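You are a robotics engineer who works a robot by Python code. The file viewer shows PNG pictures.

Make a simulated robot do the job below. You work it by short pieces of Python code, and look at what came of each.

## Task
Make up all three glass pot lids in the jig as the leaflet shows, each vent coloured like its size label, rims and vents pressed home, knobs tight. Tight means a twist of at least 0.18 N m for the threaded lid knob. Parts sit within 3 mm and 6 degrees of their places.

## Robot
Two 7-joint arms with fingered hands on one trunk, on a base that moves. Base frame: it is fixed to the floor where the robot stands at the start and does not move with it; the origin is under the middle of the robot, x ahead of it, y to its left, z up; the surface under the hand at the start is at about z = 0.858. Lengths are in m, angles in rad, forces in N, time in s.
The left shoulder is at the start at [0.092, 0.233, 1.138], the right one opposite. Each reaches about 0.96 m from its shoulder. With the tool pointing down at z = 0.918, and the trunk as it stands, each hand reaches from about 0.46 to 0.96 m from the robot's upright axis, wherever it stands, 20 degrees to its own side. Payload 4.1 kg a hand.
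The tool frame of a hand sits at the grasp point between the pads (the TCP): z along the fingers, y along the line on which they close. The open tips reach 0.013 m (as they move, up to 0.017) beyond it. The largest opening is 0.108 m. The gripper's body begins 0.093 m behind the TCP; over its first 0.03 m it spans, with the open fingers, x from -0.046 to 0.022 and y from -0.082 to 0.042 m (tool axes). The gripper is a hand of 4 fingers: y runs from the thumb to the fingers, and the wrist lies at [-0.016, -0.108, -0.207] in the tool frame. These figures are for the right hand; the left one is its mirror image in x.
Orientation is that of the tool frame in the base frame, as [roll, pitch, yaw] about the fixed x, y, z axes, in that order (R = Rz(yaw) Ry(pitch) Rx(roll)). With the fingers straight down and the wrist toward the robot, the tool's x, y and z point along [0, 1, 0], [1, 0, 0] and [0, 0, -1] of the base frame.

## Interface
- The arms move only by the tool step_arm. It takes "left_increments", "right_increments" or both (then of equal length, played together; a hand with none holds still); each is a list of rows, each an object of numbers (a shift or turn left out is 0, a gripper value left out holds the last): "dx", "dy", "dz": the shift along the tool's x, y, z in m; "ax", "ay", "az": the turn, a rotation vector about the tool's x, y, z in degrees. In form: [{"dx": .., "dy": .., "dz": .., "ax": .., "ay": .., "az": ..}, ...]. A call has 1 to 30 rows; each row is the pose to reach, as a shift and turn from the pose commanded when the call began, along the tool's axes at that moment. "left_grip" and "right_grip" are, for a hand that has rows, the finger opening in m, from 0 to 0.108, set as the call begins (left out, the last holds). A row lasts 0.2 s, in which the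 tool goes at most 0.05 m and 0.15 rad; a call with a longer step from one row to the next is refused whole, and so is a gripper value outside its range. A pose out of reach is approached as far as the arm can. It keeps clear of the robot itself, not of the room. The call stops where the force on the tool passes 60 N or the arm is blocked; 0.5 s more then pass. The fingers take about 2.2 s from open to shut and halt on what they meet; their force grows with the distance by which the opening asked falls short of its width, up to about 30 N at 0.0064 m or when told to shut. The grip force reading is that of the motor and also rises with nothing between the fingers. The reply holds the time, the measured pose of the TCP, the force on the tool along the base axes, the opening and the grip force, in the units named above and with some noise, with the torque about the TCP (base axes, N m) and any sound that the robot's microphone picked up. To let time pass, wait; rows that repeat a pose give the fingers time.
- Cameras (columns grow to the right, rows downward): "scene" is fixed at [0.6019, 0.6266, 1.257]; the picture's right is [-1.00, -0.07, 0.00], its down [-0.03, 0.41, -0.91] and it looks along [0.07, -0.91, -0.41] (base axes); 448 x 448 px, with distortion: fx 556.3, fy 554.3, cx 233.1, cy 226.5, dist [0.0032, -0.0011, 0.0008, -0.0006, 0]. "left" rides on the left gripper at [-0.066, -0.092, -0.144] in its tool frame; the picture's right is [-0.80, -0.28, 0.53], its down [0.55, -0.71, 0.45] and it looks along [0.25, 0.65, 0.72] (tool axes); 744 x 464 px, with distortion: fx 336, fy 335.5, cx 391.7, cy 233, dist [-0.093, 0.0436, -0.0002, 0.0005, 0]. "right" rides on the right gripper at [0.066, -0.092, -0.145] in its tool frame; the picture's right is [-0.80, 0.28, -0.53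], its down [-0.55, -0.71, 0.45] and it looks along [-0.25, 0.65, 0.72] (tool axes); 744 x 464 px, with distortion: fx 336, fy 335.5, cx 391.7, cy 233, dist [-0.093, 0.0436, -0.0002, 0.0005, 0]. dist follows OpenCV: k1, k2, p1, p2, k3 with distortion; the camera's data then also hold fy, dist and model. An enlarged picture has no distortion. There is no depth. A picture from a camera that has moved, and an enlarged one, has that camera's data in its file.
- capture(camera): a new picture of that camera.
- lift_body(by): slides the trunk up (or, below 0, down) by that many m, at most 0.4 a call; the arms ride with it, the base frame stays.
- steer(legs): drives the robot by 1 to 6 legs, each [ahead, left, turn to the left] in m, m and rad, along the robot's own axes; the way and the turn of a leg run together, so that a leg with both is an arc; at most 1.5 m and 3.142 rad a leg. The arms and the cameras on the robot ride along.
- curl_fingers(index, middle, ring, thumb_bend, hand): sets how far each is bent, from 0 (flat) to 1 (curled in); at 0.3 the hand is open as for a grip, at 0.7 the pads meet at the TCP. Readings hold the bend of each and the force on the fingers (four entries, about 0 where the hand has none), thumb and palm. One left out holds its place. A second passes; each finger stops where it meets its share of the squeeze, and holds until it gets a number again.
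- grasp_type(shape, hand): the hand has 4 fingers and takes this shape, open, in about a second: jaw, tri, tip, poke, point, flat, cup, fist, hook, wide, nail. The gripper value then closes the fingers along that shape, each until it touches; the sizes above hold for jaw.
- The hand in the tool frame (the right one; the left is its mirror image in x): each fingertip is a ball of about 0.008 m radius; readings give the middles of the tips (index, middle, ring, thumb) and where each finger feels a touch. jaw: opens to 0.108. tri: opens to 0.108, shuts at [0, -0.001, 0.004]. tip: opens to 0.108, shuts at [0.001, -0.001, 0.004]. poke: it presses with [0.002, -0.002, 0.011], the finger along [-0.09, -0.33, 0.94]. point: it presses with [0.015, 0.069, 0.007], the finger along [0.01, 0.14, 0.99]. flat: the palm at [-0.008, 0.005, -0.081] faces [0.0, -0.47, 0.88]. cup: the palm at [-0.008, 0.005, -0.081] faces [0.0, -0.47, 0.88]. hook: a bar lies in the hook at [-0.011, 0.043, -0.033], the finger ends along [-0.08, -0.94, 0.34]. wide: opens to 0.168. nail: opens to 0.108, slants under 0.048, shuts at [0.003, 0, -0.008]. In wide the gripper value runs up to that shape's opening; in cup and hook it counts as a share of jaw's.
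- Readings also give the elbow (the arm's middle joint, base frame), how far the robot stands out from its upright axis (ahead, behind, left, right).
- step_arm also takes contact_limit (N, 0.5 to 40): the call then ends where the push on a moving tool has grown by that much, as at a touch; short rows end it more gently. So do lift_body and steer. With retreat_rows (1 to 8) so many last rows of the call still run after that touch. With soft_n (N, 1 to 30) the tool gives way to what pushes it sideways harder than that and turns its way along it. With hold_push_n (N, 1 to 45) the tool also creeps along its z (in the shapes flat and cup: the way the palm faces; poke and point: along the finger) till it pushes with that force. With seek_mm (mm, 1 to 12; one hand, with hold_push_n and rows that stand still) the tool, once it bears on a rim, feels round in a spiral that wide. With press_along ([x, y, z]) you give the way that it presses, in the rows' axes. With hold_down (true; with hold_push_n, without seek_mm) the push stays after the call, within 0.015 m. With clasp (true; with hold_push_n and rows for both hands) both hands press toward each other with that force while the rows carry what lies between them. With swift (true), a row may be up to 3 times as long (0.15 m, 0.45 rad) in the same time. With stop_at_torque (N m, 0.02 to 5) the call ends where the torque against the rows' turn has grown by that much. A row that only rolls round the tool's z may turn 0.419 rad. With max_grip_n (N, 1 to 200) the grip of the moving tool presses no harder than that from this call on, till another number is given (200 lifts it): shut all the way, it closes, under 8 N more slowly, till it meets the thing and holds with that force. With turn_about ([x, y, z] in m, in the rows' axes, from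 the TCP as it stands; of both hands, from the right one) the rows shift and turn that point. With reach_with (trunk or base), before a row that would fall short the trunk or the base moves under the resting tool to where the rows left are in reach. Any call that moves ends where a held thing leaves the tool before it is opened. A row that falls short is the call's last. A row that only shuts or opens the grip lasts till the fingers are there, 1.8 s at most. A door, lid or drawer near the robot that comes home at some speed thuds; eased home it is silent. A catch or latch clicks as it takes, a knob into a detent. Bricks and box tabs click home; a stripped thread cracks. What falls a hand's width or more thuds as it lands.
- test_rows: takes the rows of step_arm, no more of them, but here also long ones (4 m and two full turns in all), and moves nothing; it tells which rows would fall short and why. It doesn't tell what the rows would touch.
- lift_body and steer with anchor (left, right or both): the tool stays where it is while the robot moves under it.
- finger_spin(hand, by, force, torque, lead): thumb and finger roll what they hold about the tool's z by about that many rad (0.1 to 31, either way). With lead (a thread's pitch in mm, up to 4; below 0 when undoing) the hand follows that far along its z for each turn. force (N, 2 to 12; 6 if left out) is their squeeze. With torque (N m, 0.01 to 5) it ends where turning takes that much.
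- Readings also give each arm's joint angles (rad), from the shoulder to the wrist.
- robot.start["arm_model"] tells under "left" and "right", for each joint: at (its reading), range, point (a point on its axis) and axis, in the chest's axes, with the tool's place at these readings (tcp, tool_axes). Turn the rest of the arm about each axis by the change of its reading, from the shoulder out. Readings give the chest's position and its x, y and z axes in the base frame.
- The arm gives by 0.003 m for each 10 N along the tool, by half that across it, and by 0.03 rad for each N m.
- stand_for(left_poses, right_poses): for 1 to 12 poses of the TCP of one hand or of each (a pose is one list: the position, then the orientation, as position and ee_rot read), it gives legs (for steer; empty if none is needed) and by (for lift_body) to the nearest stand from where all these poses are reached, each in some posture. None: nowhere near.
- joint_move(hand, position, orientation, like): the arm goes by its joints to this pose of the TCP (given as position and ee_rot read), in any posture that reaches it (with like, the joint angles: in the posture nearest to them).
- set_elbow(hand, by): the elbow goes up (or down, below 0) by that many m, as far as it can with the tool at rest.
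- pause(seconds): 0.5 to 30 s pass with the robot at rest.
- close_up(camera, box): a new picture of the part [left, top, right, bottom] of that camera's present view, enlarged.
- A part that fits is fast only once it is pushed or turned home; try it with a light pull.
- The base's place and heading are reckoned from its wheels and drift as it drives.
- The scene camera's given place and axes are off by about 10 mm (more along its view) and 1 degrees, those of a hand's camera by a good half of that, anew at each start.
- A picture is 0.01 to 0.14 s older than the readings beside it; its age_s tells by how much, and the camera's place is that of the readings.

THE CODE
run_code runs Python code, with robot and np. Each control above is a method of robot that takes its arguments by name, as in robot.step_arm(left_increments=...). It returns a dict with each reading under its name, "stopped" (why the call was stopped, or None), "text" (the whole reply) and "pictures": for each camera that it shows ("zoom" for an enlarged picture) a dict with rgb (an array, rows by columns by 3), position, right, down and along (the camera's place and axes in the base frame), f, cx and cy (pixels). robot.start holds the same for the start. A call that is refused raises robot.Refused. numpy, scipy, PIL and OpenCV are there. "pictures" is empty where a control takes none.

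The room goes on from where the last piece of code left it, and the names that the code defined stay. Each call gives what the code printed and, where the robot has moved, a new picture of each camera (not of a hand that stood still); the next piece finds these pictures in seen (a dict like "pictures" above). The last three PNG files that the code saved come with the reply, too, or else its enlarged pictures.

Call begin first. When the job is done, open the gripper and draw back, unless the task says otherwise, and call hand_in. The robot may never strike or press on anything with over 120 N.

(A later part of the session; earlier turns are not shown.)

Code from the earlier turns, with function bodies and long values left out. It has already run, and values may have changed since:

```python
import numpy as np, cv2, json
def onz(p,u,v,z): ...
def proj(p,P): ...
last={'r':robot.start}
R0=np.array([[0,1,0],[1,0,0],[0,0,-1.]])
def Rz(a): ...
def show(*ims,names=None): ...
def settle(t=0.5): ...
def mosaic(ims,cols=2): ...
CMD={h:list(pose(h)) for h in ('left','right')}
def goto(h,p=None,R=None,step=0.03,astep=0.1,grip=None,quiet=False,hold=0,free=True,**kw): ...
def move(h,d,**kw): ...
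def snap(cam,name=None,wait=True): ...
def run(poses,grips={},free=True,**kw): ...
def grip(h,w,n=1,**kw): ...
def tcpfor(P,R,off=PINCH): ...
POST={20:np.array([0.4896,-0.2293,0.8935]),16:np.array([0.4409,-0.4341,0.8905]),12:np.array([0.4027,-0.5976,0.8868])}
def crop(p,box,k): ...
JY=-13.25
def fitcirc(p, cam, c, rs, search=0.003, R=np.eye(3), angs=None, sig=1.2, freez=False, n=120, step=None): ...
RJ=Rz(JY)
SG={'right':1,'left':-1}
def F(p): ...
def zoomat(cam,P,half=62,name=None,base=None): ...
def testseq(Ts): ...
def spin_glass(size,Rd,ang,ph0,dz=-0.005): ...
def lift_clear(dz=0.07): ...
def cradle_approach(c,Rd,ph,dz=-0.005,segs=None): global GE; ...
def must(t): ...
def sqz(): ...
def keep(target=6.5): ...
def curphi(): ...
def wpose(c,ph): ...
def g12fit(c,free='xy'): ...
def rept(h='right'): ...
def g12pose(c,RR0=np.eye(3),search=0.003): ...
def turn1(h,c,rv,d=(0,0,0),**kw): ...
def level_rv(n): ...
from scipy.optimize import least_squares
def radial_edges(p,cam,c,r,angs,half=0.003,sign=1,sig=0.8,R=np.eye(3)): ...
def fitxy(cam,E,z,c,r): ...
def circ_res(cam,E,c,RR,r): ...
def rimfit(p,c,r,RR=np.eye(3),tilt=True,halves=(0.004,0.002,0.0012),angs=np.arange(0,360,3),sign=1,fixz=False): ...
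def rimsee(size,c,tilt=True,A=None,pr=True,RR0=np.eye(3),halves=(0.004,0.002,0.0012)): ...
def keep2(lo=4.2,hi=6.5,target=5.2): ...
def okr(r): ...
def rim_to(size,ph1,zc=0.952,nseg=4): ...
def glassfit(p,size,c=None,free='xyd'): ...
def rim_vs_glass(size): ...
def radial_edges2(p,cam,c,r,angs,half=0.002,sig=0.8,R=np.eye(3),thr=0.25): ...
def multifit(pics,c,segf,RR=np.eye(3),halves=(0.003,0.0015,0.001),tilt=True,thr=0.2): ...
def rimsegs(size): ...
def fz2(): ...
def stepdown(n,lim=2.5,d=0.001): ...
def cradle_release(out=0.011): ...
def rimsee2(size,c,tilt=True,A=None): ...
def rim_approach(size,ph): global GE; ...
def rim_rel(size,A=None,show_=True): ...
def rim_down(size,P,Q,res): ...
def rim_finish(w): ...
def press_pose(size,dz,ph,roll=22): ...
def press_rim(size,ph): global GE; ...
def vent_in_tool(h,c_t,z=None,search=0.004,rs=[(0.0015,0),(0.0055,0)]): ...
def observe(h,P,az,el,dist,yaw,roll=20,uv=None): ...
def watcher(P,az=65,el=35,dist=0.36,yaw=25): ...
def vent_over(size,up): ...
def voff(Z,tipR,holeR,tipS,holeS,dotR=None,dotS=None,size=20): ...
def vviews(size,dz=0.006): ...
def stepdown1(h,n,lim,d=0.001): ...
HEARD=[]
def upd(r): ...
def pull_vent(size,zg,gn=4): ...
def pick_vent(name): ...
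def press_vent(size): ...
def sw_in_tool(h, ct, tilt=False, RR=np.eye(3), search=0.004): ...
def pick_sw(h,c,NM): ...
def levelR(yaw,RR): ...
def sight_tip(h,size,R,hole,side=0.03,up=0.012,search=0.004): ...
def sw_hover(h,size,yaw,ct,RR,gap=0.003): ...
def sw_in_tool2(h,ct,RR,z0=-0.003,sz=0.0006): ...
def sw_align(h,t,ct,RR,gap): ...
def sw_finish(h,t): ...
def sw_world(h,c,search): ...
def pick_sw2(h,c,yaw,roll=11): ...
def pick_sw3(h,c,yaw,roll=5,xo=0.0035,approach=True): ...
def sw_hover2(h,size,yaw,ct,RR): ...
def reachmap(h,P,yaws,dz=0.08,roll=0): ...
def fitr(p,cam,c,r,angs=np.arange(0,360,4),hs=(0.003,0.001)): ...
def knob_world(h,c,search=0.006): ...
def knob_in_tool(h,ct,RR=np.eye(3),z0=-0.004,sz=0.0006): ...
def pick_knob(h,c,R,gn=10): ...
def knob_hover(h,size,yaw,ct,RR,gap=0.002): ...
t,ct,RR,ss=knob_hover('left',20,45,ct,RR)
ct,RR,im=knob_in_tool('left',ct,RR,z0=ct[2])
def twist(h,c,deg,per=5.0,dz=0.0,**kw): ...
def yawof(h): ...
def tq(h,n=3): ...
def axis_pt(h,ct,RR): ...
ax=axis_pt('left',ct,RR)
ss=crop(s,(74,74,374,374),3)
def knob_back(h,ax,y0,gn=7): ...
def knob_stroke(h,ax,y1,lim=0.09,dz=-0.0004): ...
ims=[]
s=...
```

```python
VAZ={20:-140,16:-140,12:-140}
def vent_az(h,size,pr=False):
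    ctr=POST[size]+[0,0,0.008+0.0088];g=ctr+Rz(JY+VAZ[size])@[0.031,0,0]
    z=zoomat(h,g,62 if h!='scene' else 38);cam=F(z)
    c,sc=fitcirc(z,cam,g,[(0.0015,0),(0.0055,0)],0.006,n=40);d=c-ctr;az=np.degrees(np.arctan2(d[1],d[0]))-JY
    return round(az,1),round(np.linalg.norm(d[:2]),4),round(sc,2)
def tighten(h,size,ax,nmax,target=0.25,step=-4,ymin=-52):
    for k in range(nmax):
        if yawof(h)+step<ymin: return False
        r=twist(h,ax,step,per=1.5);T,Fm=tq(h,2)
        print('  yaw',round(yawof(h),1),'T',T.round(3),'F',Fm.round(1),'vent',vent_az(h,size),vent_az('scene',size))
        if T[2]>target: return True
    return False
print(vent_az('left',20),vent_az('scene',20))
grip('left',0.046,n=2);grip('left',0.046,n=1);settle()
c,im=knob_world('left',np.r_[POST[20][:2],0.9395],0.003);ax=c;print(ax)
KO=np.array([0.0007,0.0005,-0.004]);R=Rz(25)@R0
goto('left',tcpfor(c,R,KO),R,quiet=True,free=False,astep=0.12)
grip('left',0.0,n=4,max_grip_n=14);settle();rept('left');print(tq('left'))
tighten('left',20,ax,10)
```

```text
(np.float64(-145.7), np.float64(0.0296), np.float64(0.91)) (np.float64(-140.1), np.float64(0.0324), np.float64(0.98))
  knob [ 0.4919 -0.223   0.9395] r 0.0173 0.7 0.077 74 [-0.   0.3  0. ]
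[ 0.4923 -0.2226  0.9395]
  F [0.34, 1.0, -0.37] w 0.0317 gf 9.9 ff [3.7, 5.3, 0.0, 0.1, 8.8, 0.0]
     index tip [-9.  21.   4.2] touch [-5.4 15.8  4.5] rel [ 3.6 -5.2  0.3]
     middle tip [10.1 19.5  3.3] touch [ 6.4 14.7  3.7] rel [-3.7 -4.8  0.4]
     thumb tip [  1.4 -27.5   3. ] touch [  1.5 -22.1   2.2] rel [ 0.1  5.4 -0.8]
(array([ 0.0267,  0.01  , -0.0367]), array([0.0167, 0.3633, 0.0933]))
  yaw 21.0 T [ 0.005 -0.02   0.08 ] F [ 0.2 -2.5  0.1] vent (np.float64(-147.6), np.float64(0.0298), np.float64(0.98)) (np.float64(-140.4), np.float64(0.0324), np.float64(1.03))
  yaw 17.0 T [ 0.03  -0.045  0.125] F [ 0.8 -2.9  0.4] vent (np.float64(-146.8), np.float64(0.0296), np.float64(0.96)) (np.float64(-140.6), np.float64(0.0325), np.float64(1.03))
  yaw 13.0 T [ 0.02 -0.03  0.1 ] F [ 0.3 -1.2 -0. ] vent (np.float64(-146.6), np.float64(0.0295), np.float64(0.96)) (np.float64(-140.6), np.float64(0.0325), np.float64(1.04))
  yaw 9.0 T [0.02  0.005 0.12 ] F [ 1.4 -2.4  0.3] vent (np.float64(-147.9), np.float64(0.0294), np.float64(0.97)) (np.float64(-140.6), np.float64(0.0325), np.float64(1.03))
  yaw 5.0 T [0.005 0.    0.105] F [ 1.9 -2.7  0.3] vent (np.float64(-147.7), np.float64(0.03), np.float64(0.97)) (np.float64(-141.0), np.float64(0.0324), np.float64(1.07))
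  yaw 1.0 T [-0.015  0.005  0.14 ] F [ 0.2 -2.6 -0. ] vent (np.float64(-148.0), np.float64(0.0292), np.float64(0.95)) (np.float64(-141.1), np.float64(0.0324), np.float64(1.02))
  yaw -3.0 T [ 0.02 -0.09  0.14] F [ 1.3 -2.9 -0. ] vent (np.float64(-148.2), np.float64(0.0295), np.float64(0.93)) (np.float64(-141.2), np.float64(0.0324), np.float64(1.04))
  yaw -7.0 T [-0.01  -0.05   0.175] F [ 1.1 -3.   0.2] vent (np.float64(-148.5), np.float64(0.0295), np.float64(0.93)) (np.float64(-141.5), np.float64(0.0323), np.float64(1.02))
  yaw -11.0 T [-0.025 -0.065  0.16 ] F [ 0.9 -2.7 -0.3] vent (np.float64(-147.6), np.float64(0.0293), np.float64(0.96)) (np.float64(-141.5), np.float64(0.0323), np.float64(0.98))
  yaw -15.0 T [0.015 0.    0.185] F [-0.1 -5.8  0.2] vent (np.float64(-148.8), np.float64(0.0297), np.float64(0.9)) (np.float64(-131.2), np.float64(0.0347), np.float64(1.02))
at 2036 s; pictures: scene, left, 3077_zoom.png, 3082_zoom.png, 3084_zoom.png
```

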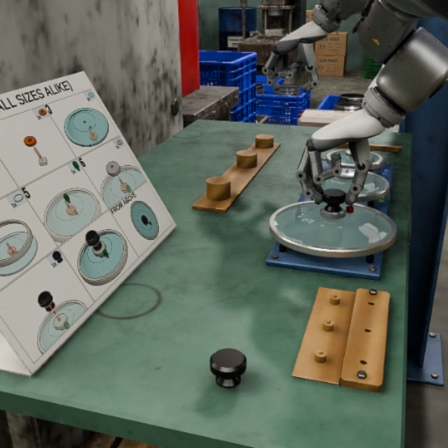

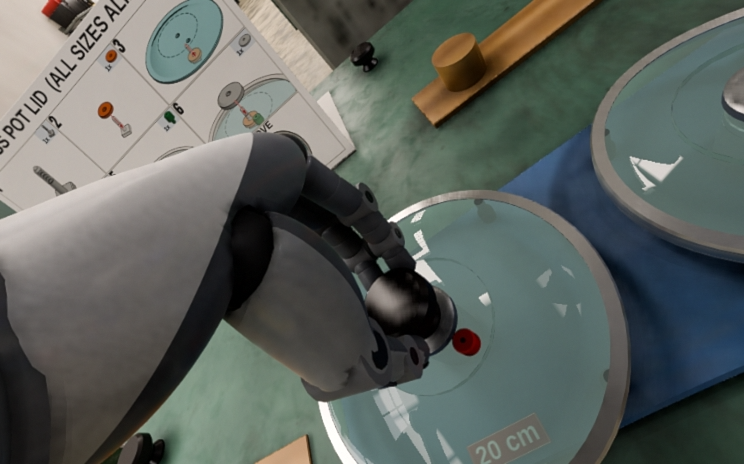

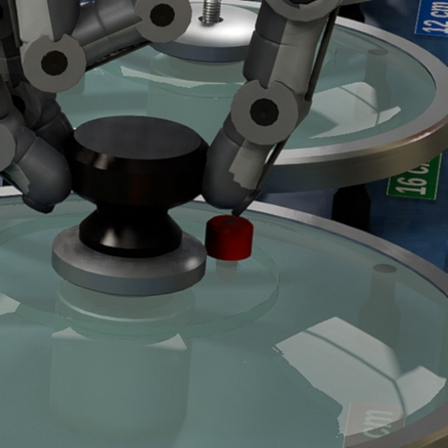

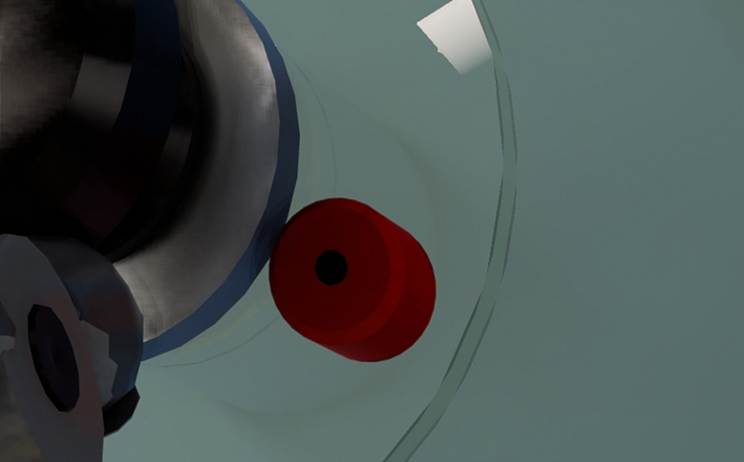

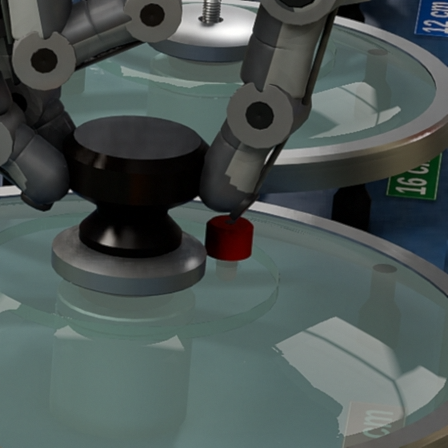

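```python
def regrip_knob(h,size,yaw,gn=14):
    grip(h,0.048,n=2);grip(h,0.048,n=1);settle()
    KO=np.array([-SG[h]*0.0007,0.0005,-0.004]);R=Rz(yaw)@R0;c0=np.r_[POST[size][:2],POST[size][2]+0.0465]
    if abs(yawof(h)-yaw)>3: okr(twist(h,CMD[h][0]+CMD[h][1]@KO,yaw-yawof(h),per=12))
    c,im=knob_world(h,c0,0.004)
    goto(h,tcpfor(c,R,KO),R,quiet=True,free=False)
    grip(h,0.0,n=4,max_grip_n=gn);grip(h,0.0,n=2);settle();rept(h);return c
def knob_centre_touch(h):
    t=np.array([x for k,x in enumerate(last['r'][h+'_touch']) if k!=2 and x is not None])
    s=least_squares(lambda x:np.hypot(t[:,0]-x[0],t[:,1]-x[1])-0.020,[0,0]);return np.r_[s.x,0]
def tq_axis(h,n=3):
    out=[];Fs=[]
    for k in range(n):
        settle();T=np.array(last['r'][h+'_wrist_torque']);Fm=np.array(last['r'][h+'_mean force']);r=CMD[h][1]@knob_centre_touch(h)
        out.append(T[2]-np.cross(r,Fm)[2]);Fs.append(Fm)
    return np.mean(out),np.mean(Fs,0),r
def tighten(h,size,ax,nmax,target=0.25,step=-4,ymin=-52):
    for k in range(nmax):
        if yawof(h)+step<ymin: return False
        r=twist(h,ax,step,per=1.5);T,Fm,rr=tq_axis(h,3)
        print('  yaw',round(yawof(h),1),'T',round(T,3),'F',Fm.round(1),'off',(rr*1000).round(1)[:2],'gf',last['r'][h+'_gripper_force'])
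        if T>target:
            T,Fm,rr=tq_axis(h,5);print('   again',round(T,3))
            if T>target-0.015: return True
    return False
ax=regrip_knob('left',20,25,16)
print(tighten('left',20,ax,16));print(vent_az('left',20));rept('left')
```

```text
knob [ 0.4905 -0.2236  0.9415] r 0.0171 0.92 0.051 81 [-0.   0.1  0. ]
  F [-1.8, 0.99, 0.01] w 0.0316 gf 16.2 ff [6.6, 7.5, 0.0, 0.0, 14.8, 0.0]
     index tip [-8.6 22.6  4. ] touch [-8.6 16.4  3.8] rel [ 0.  -6.2 -0.2]
     middle tip [ 9.5 20.9  4. ] touch [ 6.6 16.4  4. ] rel [-2.9 -4.5  0. ]
     thumb tip [  2.3 -26.1   3.2] touch [  0.7 -20.6   3. ] rel [-1.6  5.5 -0.2]
  yaw 21.0 T 0.185 F [-0.8  0.4  0.2] off [-0.9 -1. ] gf 16.2
  yaw 17.0 T 0.174 F [-0.1 -2.3 -0.1] off [ 0.4 -2.6] gf 16.3
  yaw 13.0 T 0.068 F [-0.7  0.8 -2.1] off [-0.5 -0.7] gf 16.1
  yaw 9.0 T 0.08 F [-0.3  0.1 -0.4] off [-0.8 -0.5] gf 16.0
  yaw 5.0 T 0.065 F [-0.7  1.   0. ] off [-0.2 -1.9] gf 15.6
  yaw 1.0 T 0.078 F [-0.5  0.5 -0. ] off [-0.7 -0.6] gf 15.8
  yaw -3.0 T 0.155 F [ 0.  -2.5 -0.3] off [-1.2 -2.6] gf 16.5
  yaw -7.0 T 0.068 F [-0.4  0.2 -2.9] off [-1.  -0.9] gf 15.9
  yaw -11.0 T 0.101 F [-0.  -2.4 -0.5] off [-0.8 -1.3] gf 16.2
  yaw -15.0 T 0.091 F [-0.3  0.4 -1. ] off [-1.3 -2.2] gf 15.6
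  yaw -19.0 T 0.118 F [-0.8 -0.2 -0.2] off [-1.2 -1.1] gf 15.7
  yaw -23.0 T 0.107 F [-0.4  0.5 -0.3] off [-0.3 -0.2] gf 16.5
  yaw -27.0 T 0.117 F [-2.4 -1.9 -1.3] off [-2.2 -2.2] gf 16.0
  yaw -31.0 T 0.143 F [-1.1  0.7 -0.8] off [-2.5 -1.7] gf 16.0
  yaw -35.0 T 0.176 F [-0.3 -0.6  0.1] off [-1.9 -2. ] gf 16.4
  yaw -39.0 T 0.132 F [-0.1 -2.6 -1.8] off [-2.3 -1.1] gf 16.3
False
(np.float64(-146.3), np.float64(0.0245), np.float64(0.28))
  F [-0.18, -2.17, -1.7] w 0.0309 gf 16.3 ff [8.1, 7.6, 0.0, 0.0, 13.1, 0.0]
     index tip [-10.5  23.1   4.6] touch [-9.3 17.1  3.9] rel [ 1.2 -6.  -0.7]
     middle tip [10.2 20.9  4.1] touch [ 7.7 16.   3.6] rel [-2.5 -4.9 -0.5]
     thumb tip [  2.3 -26.1   3.2] touch [  0.7 -20.2   3. ] rel [-1.6  5.9 -0.2]
at 2089 s; pictures: scene, left, 3092_zoom.png, 3162_zoom.png
```

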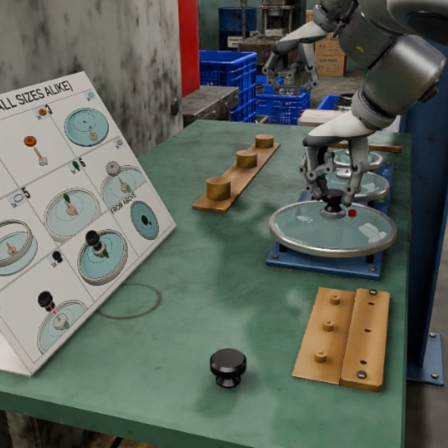

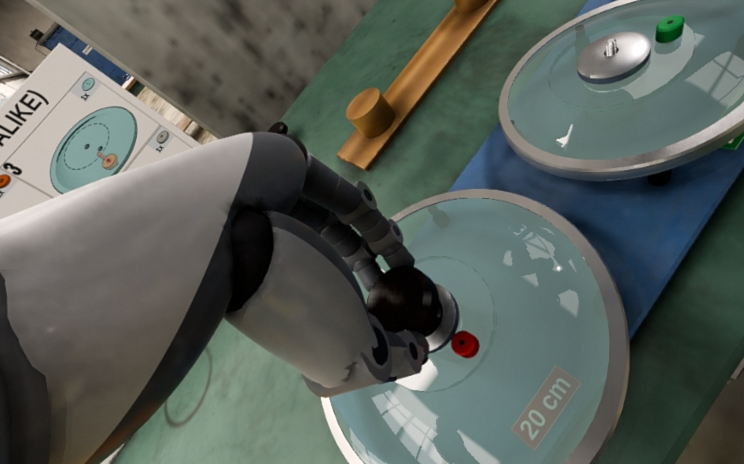

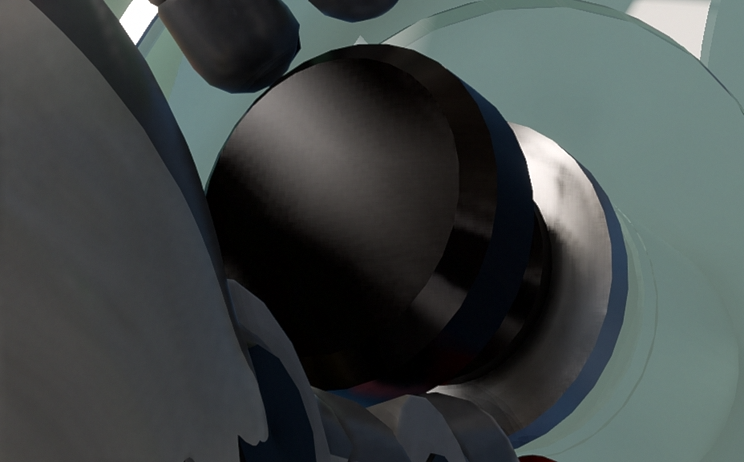

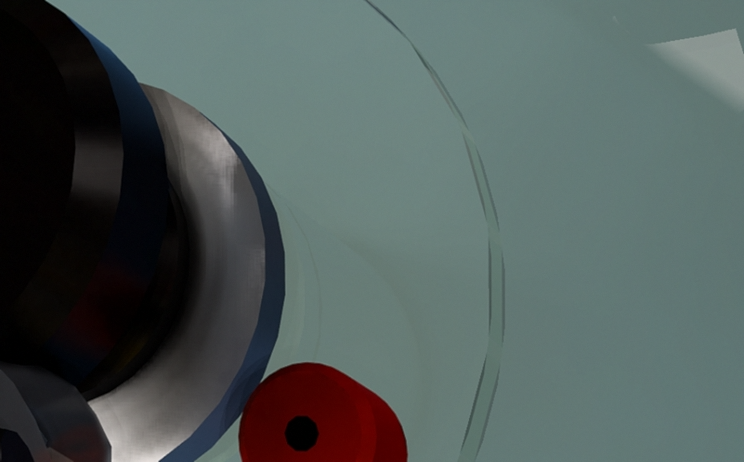

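```python
grip('left',0.055,n=2);grip('left',0.055,n=1);settle();rept('left')
move('left',[0,0,0.06],step=0.01,quiet=True)
s=zoomat('scene',POST[20]+[0,0,0.012],38);s2=zoomat('scene',POST[20],75)
b=snap('left');c,RR_,st,O=multifit([b],np.r_[POST[20][:2],0.889],rimsegs(20),halves=(0.004,0.002,0.001));print(c,np.degrees(RJ.T@RR_[:,2])[:2].round(1),st)
show(crop(s,(24,24,424,424),3),crop(s2,(0,74,448,374),3));print(HEARD)
```

```text
F [-0.03, -0.26, 0.32] w 0.0545 gf 0.0 ff [0.0, 0.0, 0.0, 0.0, 0.1, 0.1]
[ 0.4895 -0.2242  0.8885] [-0.4 -0.2] [(44, -0.0, 0.19), (76, -0.03, 0.23)]
[(1447.7, 'heard: snap'), (1536.7, 'heard: snap')]
at 2094 s; pictures: scene, left, show0.png, show1.png
```

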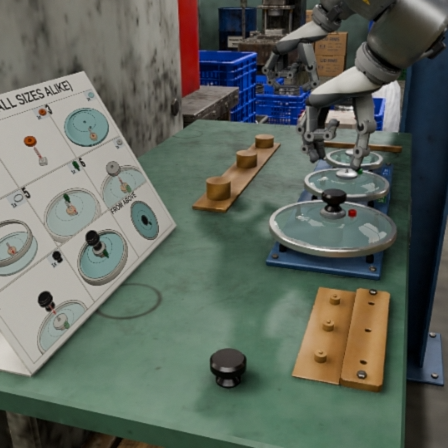

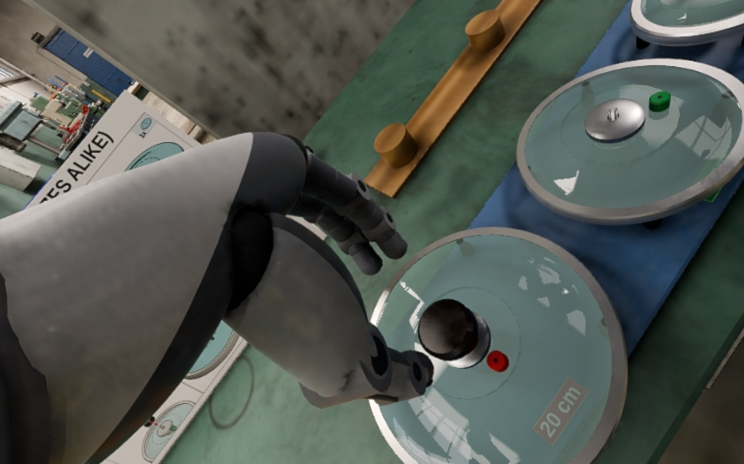

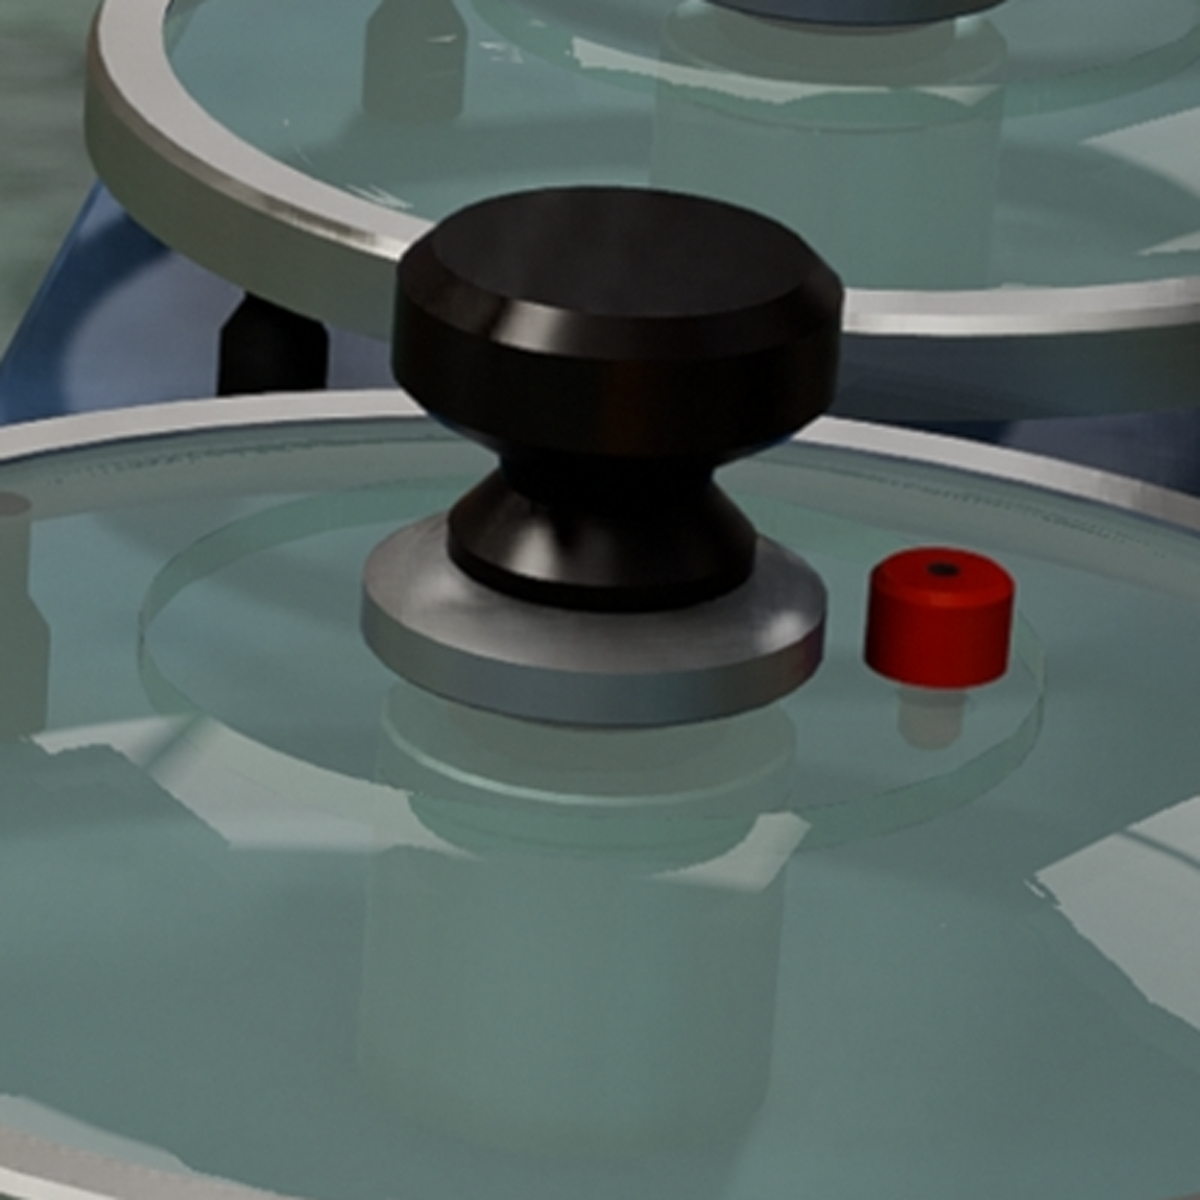

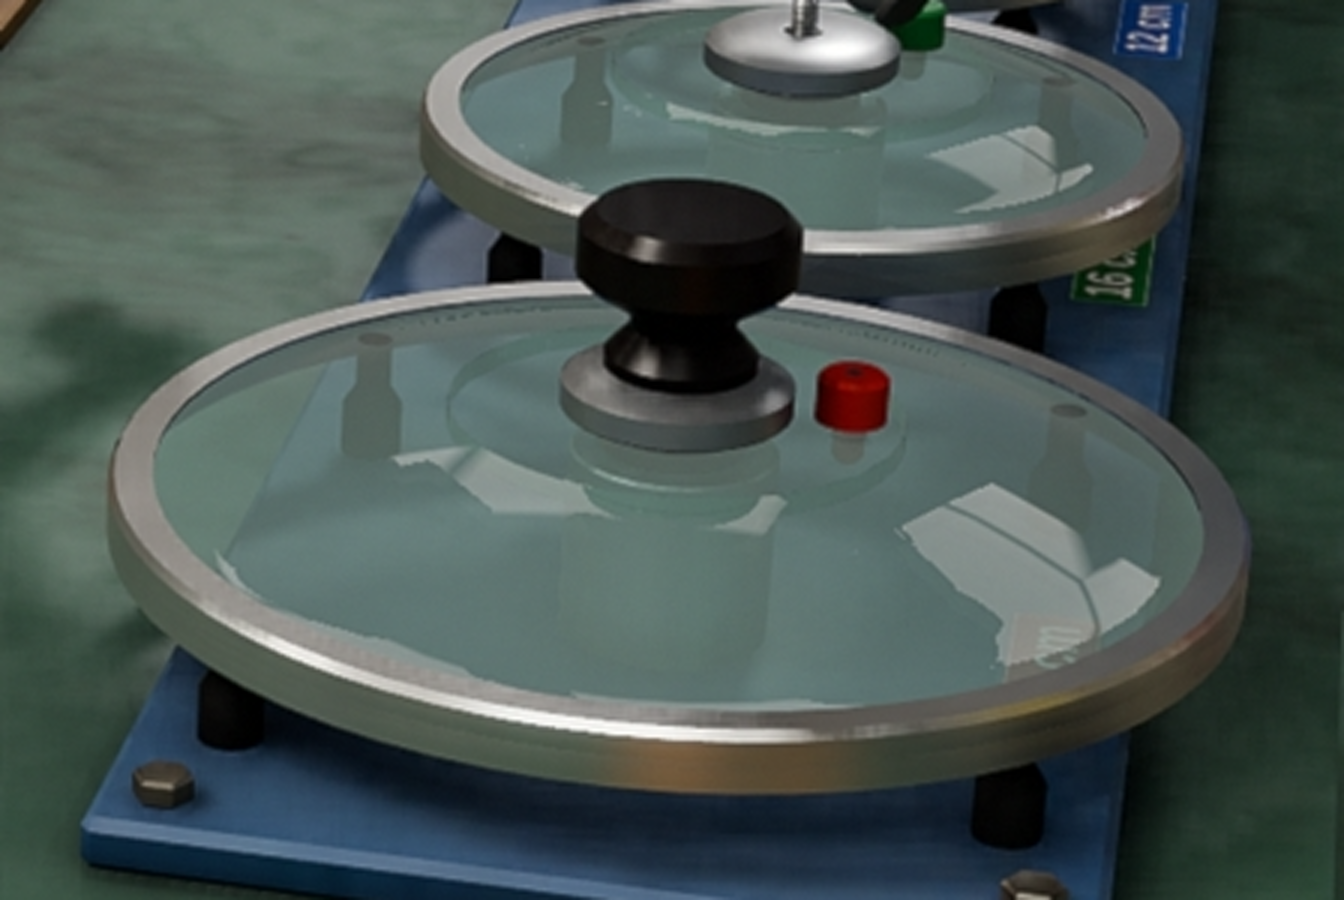

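```python
def vent_az2(h,size,az0,b=None):
    b=b or snap(h);z=zoomat(h,POST[size]+[0,0,0.02],100,base=b);cam=F(z)
    c,RR_,st,O=multifit([b],np.r_[POST[size][:2],0.889],rimsegs(size),halves=(0.004,0.002,0.001))
    ctr=c+[0,0,{20:0.0152,16:0.0112,12:0.0060}[size]+0.0088];g=ctr+Rz(JY+az0)@[0.031,0,0]
    z=zoomat(h,g,62,base=b);v,sc=fitcirc(z,F(z),g,[(0.0015,0),(0.0055,0)],0.008,n=40);d=v-ctr
    az=np.degrees(np.arctan2(d[1],d[0]))-JY;az=(az+270)%360-270
    print('  vent az',round(az,1),'r',round(np.linalg.norm(d[:2]),4),round(sc,2),'rim',c,np.degrees(RJ.T@RR_[:,2])[:2].round(1));return az
vent_az2('left',20,-175)
s=zoomat('scene',t+[0,0,0.01],38);now=crop(s,(124,204,354,354),2)
show(mosaic([cv2.resize(ims[-1]['rgb'],None,fx=2,fy=2),cv2.resize(now['rgb'],None,fx=2,fy=2)]))
```

```text
vent az -175.1 r 0.0309 1.05 rim [ 0.4895 -0.2242  0.8886] [-0.5 -0.3]
at 2094 s; pictures: scene, show0.png
```

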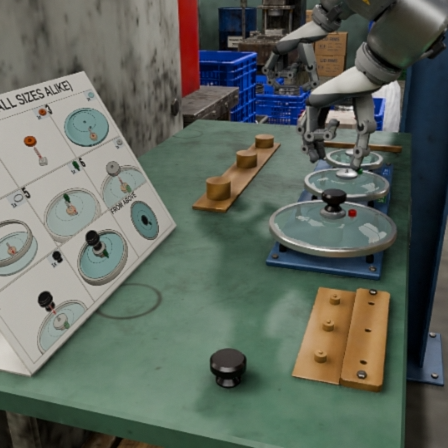

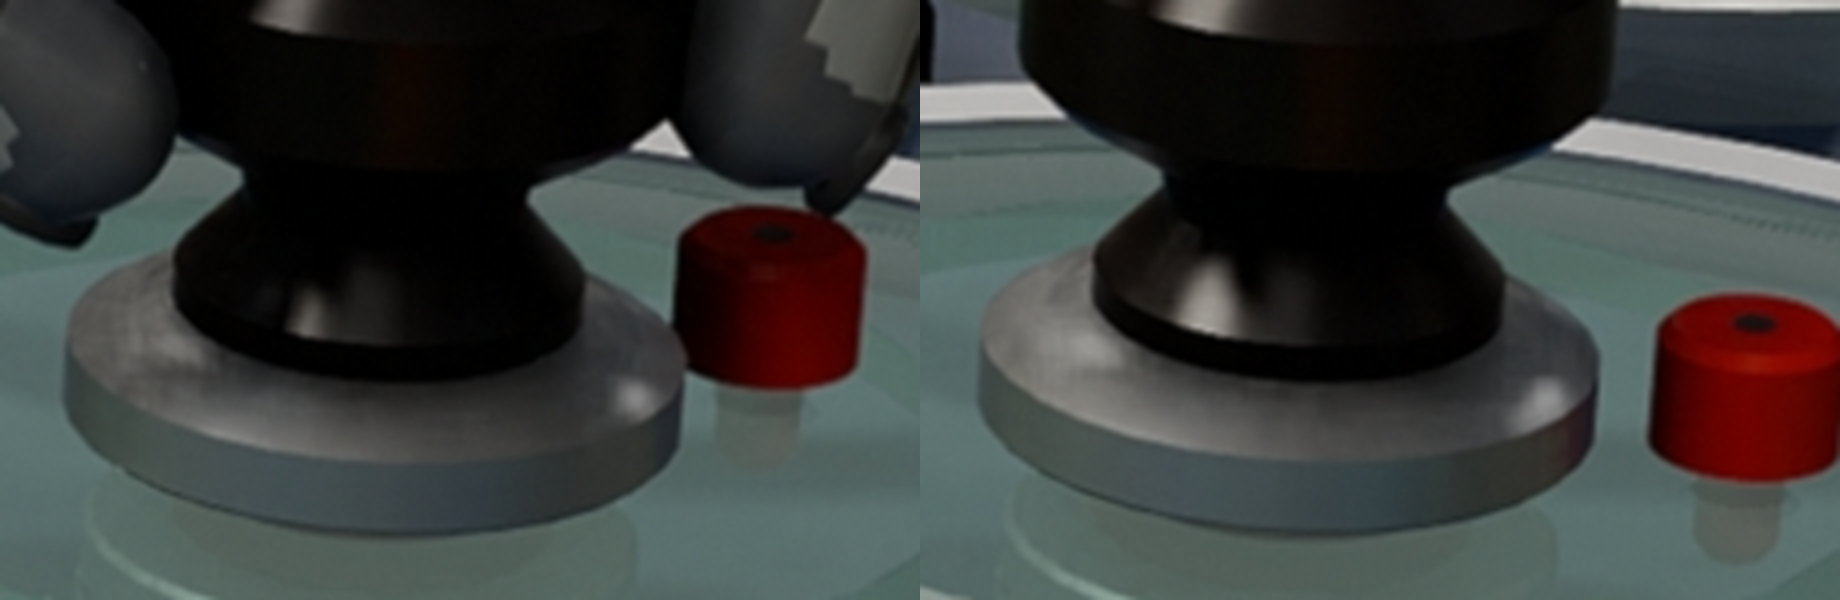

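```python
def vent_scene(size,g):
    z=zoomat('scene',POST[size]+[0,0,0.012],38);v,sc=fitcirc(z,F(z),g,[(0.0015,0),(0.0055,0)],0.003,n=40);return v,sc
def vent_own(h,size,az0):
    ctr=np.r_[POST[size][:2],POST[size][2]+0.0168];g=ctr+Rz(JY+az0)@[0.031,0,0];b=snap(h,wait=False)
    z=zoomat(h,g,62,base=b);cam=F(z);v,sc=fitcirc(z,cam,g,[(0.0015,0),(0.0055,0)],0.005,n=40)
    # centre from the plateau's circle in the same picture
    cb=F(b);cc=ctr-[0,0,0.0088];x=[cc[0],cc[1],0.0408]
    c,RR_,st,O=multifit([b],np.r_[POST[size][:2],0.889],rimsegs(size),halves=(0.004,0.002,0.001),tilt=False)
    ctr=c+[0,0,{20:0.0152,16:0.0112,12:0.0060}[size]+0.0088];u,w=proj(cam,v);v=onz(cam,u,w,ctr[2]);d=v-ctr
    az=np.degrees(np.arctan2(d[1],d[0]))-JY;return round((az+270)%360-270,1),round(np.linalg.norm(d[:2])*1000,1),round(sc,2)
KO=np.array([0.0007,0.0005,-0.004]);R=Rz(-45)@R0;c0=np.r_[0.4900,-0.2240,0.9415]
goto('left',tcpfor(c0+[0,0,0.03],R,KO),R,quiet=True);goto('left',tcpfor(c0,R,KO),R,step=0.006,quiet=True,contact_limit=3)
ax=regrip_knob('left',20,-45,14);az=-175
print(tq_axis('left'),vent_own('left',20,az))
for k in range(5):
    twist('left',ax,3,per=1.0);T,Fm,rr=tq_axis('left',2);v=vent_own('left',20,az);az=v[0];print(round(yawof('left'),1),'T',round(T,3),'F',Fm.round(1),v)
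```

```text
knob [ 0.49   -0.2248  0.9415] r 0.0171 0.95 0.045 81 [0.1 0.  0. ]
  F [-0.3, -0.29, 0.17] w 0.0309 gf 14.1 ff [6.8, 5.2, 0.0, 0.0, 12.6, 0.0]
     index tip [-8.4 21.9  3.7] touch [-6.9 16.   4.8] rel [ 1.5 -5.9  1.1]
     middle tip [10.6 20.7  5.1] touch [ 6.6 16.2  4.2] rel [-4.  -4.5 -0.9]
     thumb tip [  2.6 -27.4   3.3] touch [  2.1 -20.2   2.8] rel [-0.5  7.2 -0.5]
(np.float64(0.04713549832095678), array([0.16  , 0.1867, 0.0133]), array([-0.0021,  0.0002, -0.    ])) (np.float64(-174.0), np.float64(30.9), np.float64(0.95))
-42.0 T -0.007 F [ 2.5  0.8 -0.1] (np.float64(-172.1), np.float64(30.9), np.float64(0.96))
-39.0 T -0.0 F [ 0.3 -0.6 -0.1] (np.float64(-169.4), np.float64(30.9), np.float64(0.95))
-36.0 T -0.034 F [-0.7  0.1  0. ] (np.float64(-166.1), np.float64(31.0), np.float64(0.94))
-33.0 T -0.096 F [ 2.2 -1.3 -0.1] (np.float64(-164.4), np.float64(31.0), np.float64(0.9))
-30.0 T -0.093 F [-0.2  0.8  0. ] (np.float64(-162.3), np.float64(30.9), np.float64(0.92))
at 2116 s; pictures: scene, left, 3213_zoom.png, 3218_zoom.png, 3223_zoom.png
```

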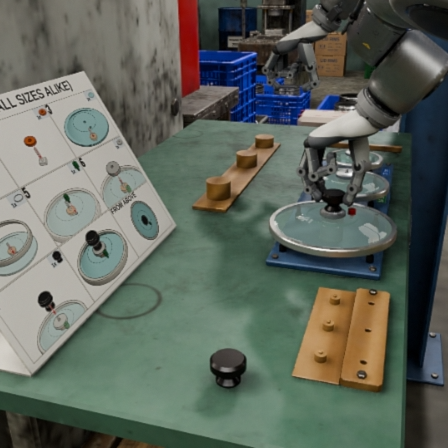

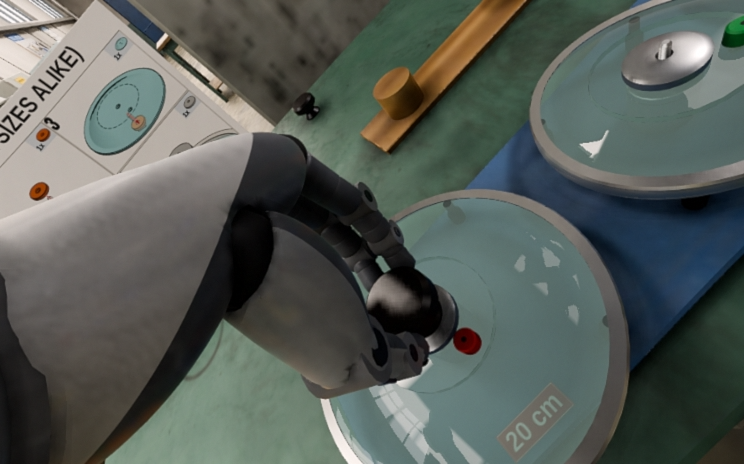

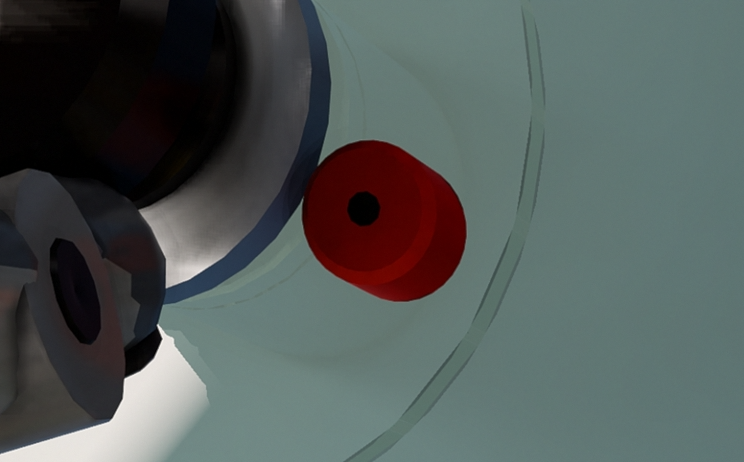

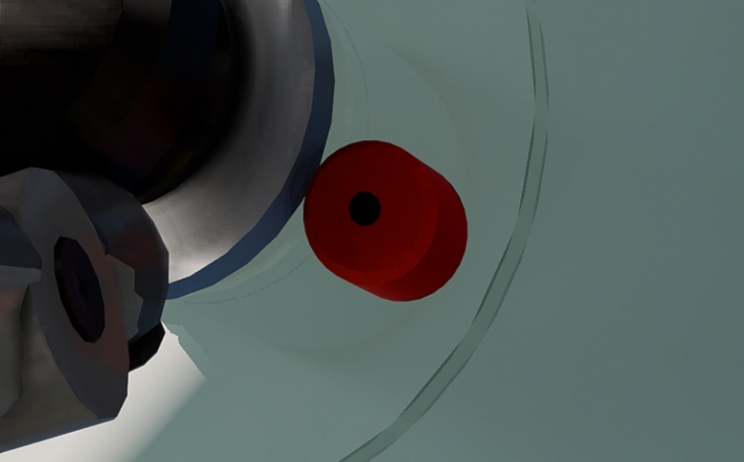

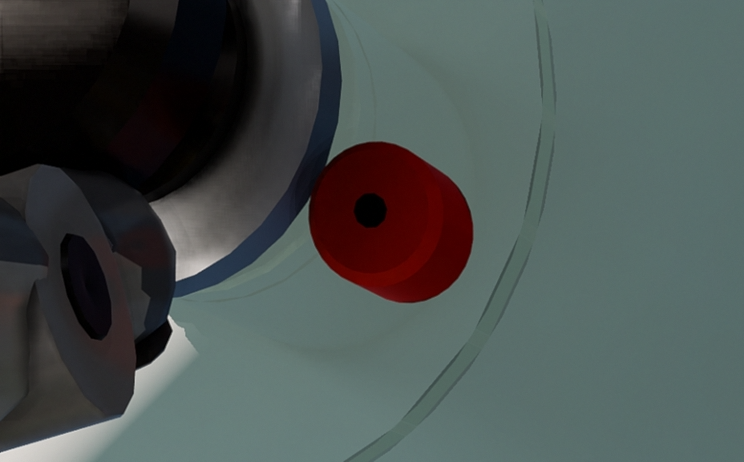

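```python
s=snap('scene');l=snap('left')
z=zoomat('scene',POST[20]+[0,0,0.01],120)
show(mosaic([s['rgb'],l['rgb']]),z['rgb'])
print(CMD, yawof('left'))
```

```text
{'left': [array([ 0.4895, -0.2252,  0.9379]), array([[ 0.5  ,  0.866, -0.   ],
       [ 0.866, -0.5  , -0.   ],
       [ 0.   ,  0.   , -1.   ]])], 'right': [array([ 0.5498, -0.6199,  1.0301]), array([[ 0.3429,  0.9394, -0.0003],
       [ 0.9394, -0.3429,  0.0012],
       [ 0.001 , -0.0006, -1.    ]])]} -29.999999999999996
at 2117 s; pictures: scene, show0.png, show1.png
```

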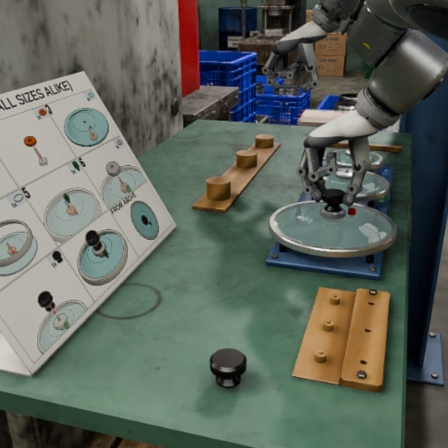

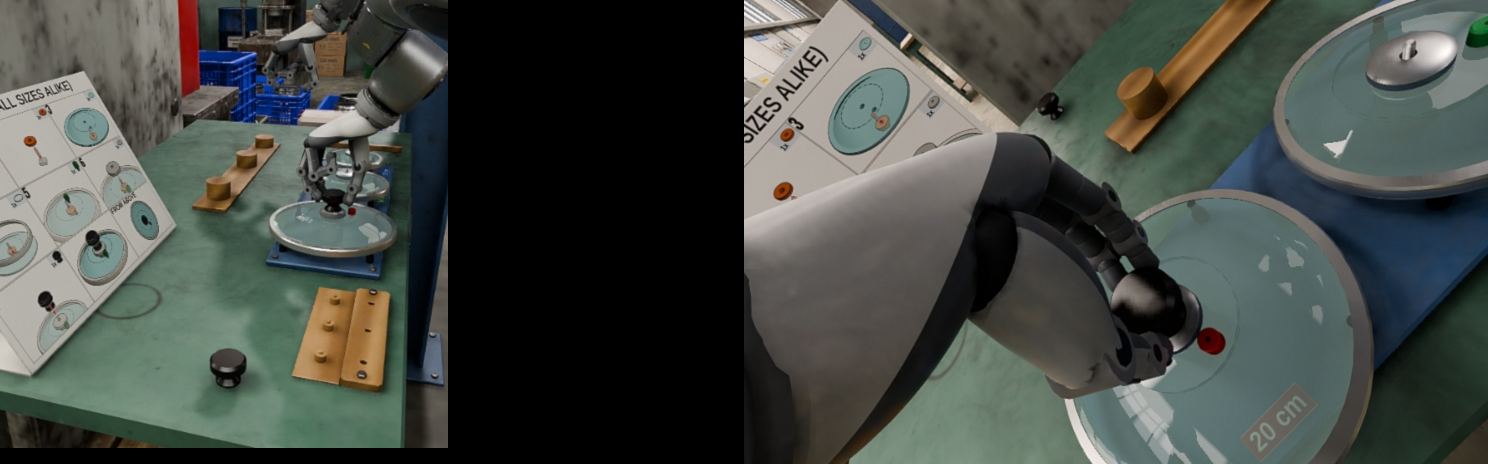

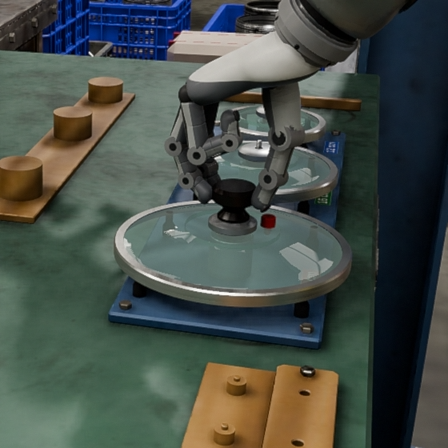

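```python
h='left'
print(ax, CMD[h][0]); rept(h)
az=-162
LOG=[]
print(vent_own(h,20,az), tq_axis(h,4)[0])
for k in range(9):
    twist(h,ax,2.5,per=1.25)
    T,Fm,rr=tq_axis(h,4)
    v=vent_own(h,20,az+2.5);az=v[0]
    LOG.append((yawof(h),T,az))
    print(round(yawof(h),1),'T',round(T,3),'F',Fm.round(1),v,'gf',last['r'][h+'_gripper_force'])
    if T<-0.17: break
rept(h)
```

```text
[ 0.4903 -0.2248  0.9419] [ 0.4895 -0.2252  0.9379]
  F [-0.55, 1.11, -0.38] w 0.0305 gf 14.0 ff [6.6, 5.4, 0.1, 0.0, 11.9, 0.1]
     index tip [-10.2  20.9   4.2] touch [-7.4 17.2  3.4] rel [ 2.8 -3.7 -0.8]
     middle tip [ 9.7 20.9  4.2] touch [ 6.9 15.8  3.7] rel [-2.8 -5.1 -0.5]
     thumb tip [  1.6 -26.2   3.3] touch [  1.9 -21.1   2.7] rel [ 0.3  5.1 -0.6]
(np.float64(-162.2), np.float64(30.9), np.float64(0.91)) -0.0973211937050013
-27.5 T -0.083 F [0.2 1.  0. ] (np.float64(-160.4), np.float64(31.1), np.float64(0.93)) gf 14.0
-25.0 T -0.092 F [-0.1  0.2 -0.1] (np.float64(-158.5), np.float64(30.9), np.float64(0.92)) gf 13.9
-22.5 T -0.093 F [-0.2  1.   0.2] (np.float64(-156.5), np.float64(31.0), np.float64(0.91)) gf 14.0
-20.0 T -0.106 F [ 0.3  0.9 -0.4] (np.float64(-155.0), np.float64(31.0), np.float64(0.91)) gf 13.5
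-17.5 T -0.101 F [-0.3  1.7  0.1] (np.float64(-153.0), np.float64(31.0), np.float64(0.93)) gf 14.2
-15.0 T -0.087 F [-0.4  3.1 -0. ] (np.float64(-151.7), np.float64(30.9), np.float64(0.95)) gf 14.3
-12.5 T -0.152 F [0.9 3.1 0.1] (np.float64(-151.3), np.float64(30.9), np.float64(0.93)) gf 13.9
-10.0 T -0.209 F [1.3 4.3 0.5] (np.float64(-151.3), np.float64(31.0), np.float64(0.95)) gf 14.0
  F [1.17, 4.04, 0.64] w 0.0306 gf 14.0 ff [7.7, 5.9, 0.1, 0.0, 12.3, 0.1]
     index tip [-9.1 20.8  4.4] touch [-7.2 17.3  4.2] rel [ 1.9 -3.5 -0.2]
     middle tip [ 9.4 21.1  4.8] touch [ 6.5 16.   4.1] rel [-2.9 -5.1 -0.7]
     thumb tip [  1.7 -25.4   3.1] touch [  1.6 -20.7   2.9] rel [-0.1  4.7 -0.2]
at 2143 s; pictures: scene, left, 3279_zoom.png, 3286_zoom.png, 3293_zoom.png
```

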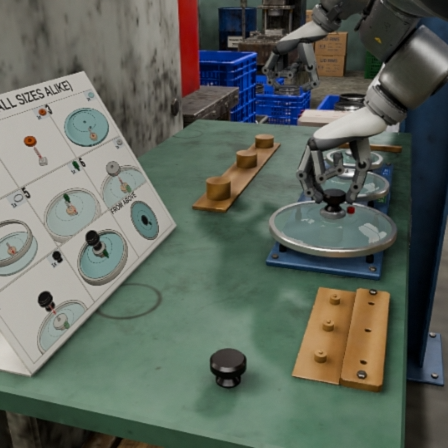

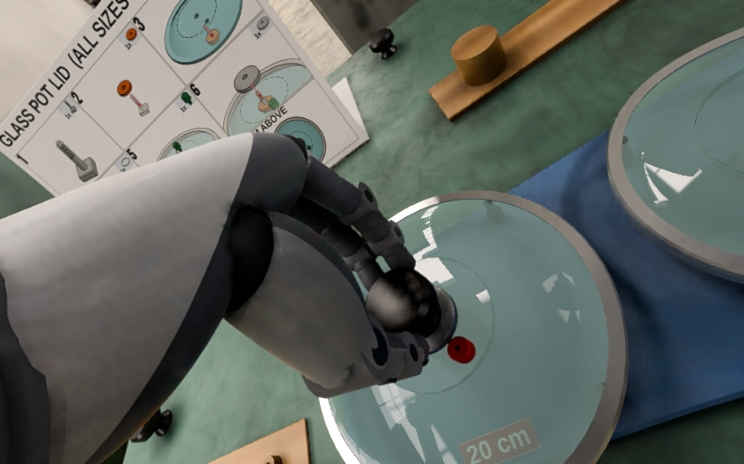

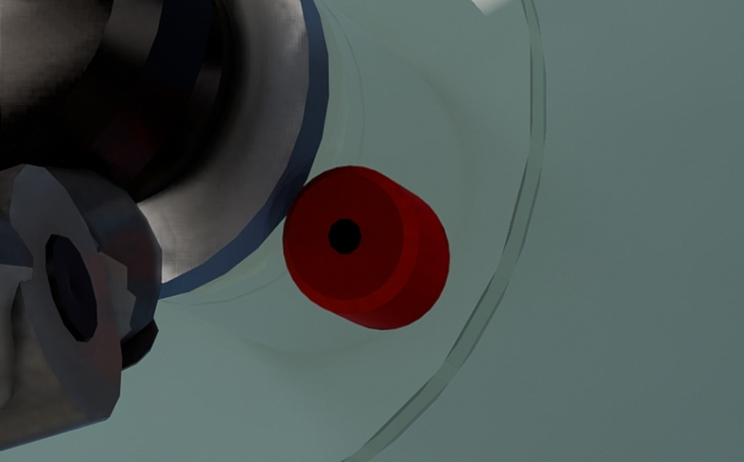

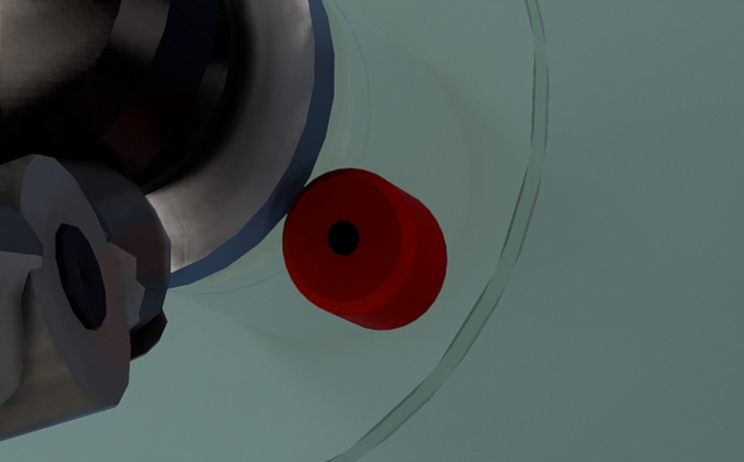

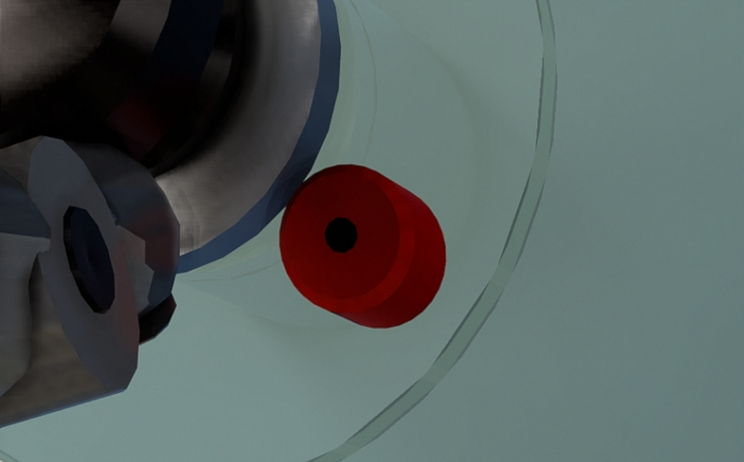

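```python
for k in range(16):
    if yawof(h)<-50: break
    twist(h,ax,-2.5 if k>1 else -3.5,per=1.25)
    T,Fm,rr=tq_axis(h,4)
    v=vent_own(h,20,az-1.5);az=v[0]
    LOG.append((yawof(h),T,az))
    print(round(yawof(h),1),'T',round(T,3),'F',Fm.round(1),[float(x) for x in v],'gf',last['r'][h+'_gripper_force'])
    if T>0.24: break
rept(h)
```

```text
-13.5 T -0.006 F [-0.6  3.3 -0.1] [-151.9, 31.0, 0.94] gf 14.1
-17.0 T 0.051 F [0.  0.5 0.3] [-153.9, 31.1, 0.94] gf 14.3
-19.5 T 0.033 F [-0.6  0.6 -0. ] [-156.8, 30.9, 0.94] gf 14.3
-22.0 T 0.072 F [0.1 1.4 0.1] [-159.3, 30.9, 0.95] gf 14.0
-24.5 T 0.119 F [ 0.3  0.9 -0.1] [-160.2, 31.0, 0.93] gf 13.8
-27.0 T 0.137 F [-0.4  0.6 -0.1] [-161.8, 30.9, 0.92] gf 14.0
-29.5 T 0.138 F [ 2.7  1.  -0.1] [-163.0, 30.9, 0.96] gf 14.2
-32.0 T 0.137 F [3.  0.8 0.1] [-163.8, 30.8, 0.94] gf 14.1
-34.5 T 0.121 F [-0.   0.3 -0.1] [-164.9, 30.9, 0.92] gf 13.5
-37.0 T 0.132 F [-0.6 -1.9  0. ] [-167.4, 30.9, 0.94] gf 13.8
-39.5 T 0.098 F [-0.5  0.5 -0.1] [-169.6, 30.9, 0.92] gf 13.8
-42.0 T 0.088 F [-1.2 -0.6 -0.6] [-170.9, 31.0, 0.93] gf 13.6
-44.5 T 0.127 F [-1.3  0.4 -0.3] [-173.2, 30.9, 0.95] gf 14.1
-47.0 T 0.114 F [-1.2  0.6 -0.1] [-175.2, 30.9, 0.94] gf 13.6
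-49.5 T 0.118 F [-0.6 -2.2 -0.5] [-176.9, 31.1, 0.96] gf 13.8
-52.0 T 0.124 F [-1.5 -2.6  0.1] [-178.4, 30.9, 0.94] gf 14.3
  F [-1.65, -2.38, 0.02] w 0.0317 gf 14.3 ff [8.0, 7.7, 0.0, 0.0, 12.6, 0.0]
     index tip [-10.7  22.4   4.7] touch [-7.1 17.5  3.7] rel [ 3.6 -4.9 -1. ]
     middle tip [ 9.3 21.3  3.5] touch [ 7.4 17.4  4.4] rel [-1.9 -3.9  0.9]
     thumb tip [  2.4 -25.7   1.7] touch [  2.6 -21.5   3.2] rel [0.2 4.2 1.5]
at 2192 s; pictures: scene, left, 3392_zoom.png, 3399_zoom.png, 3406_zoom.png
```

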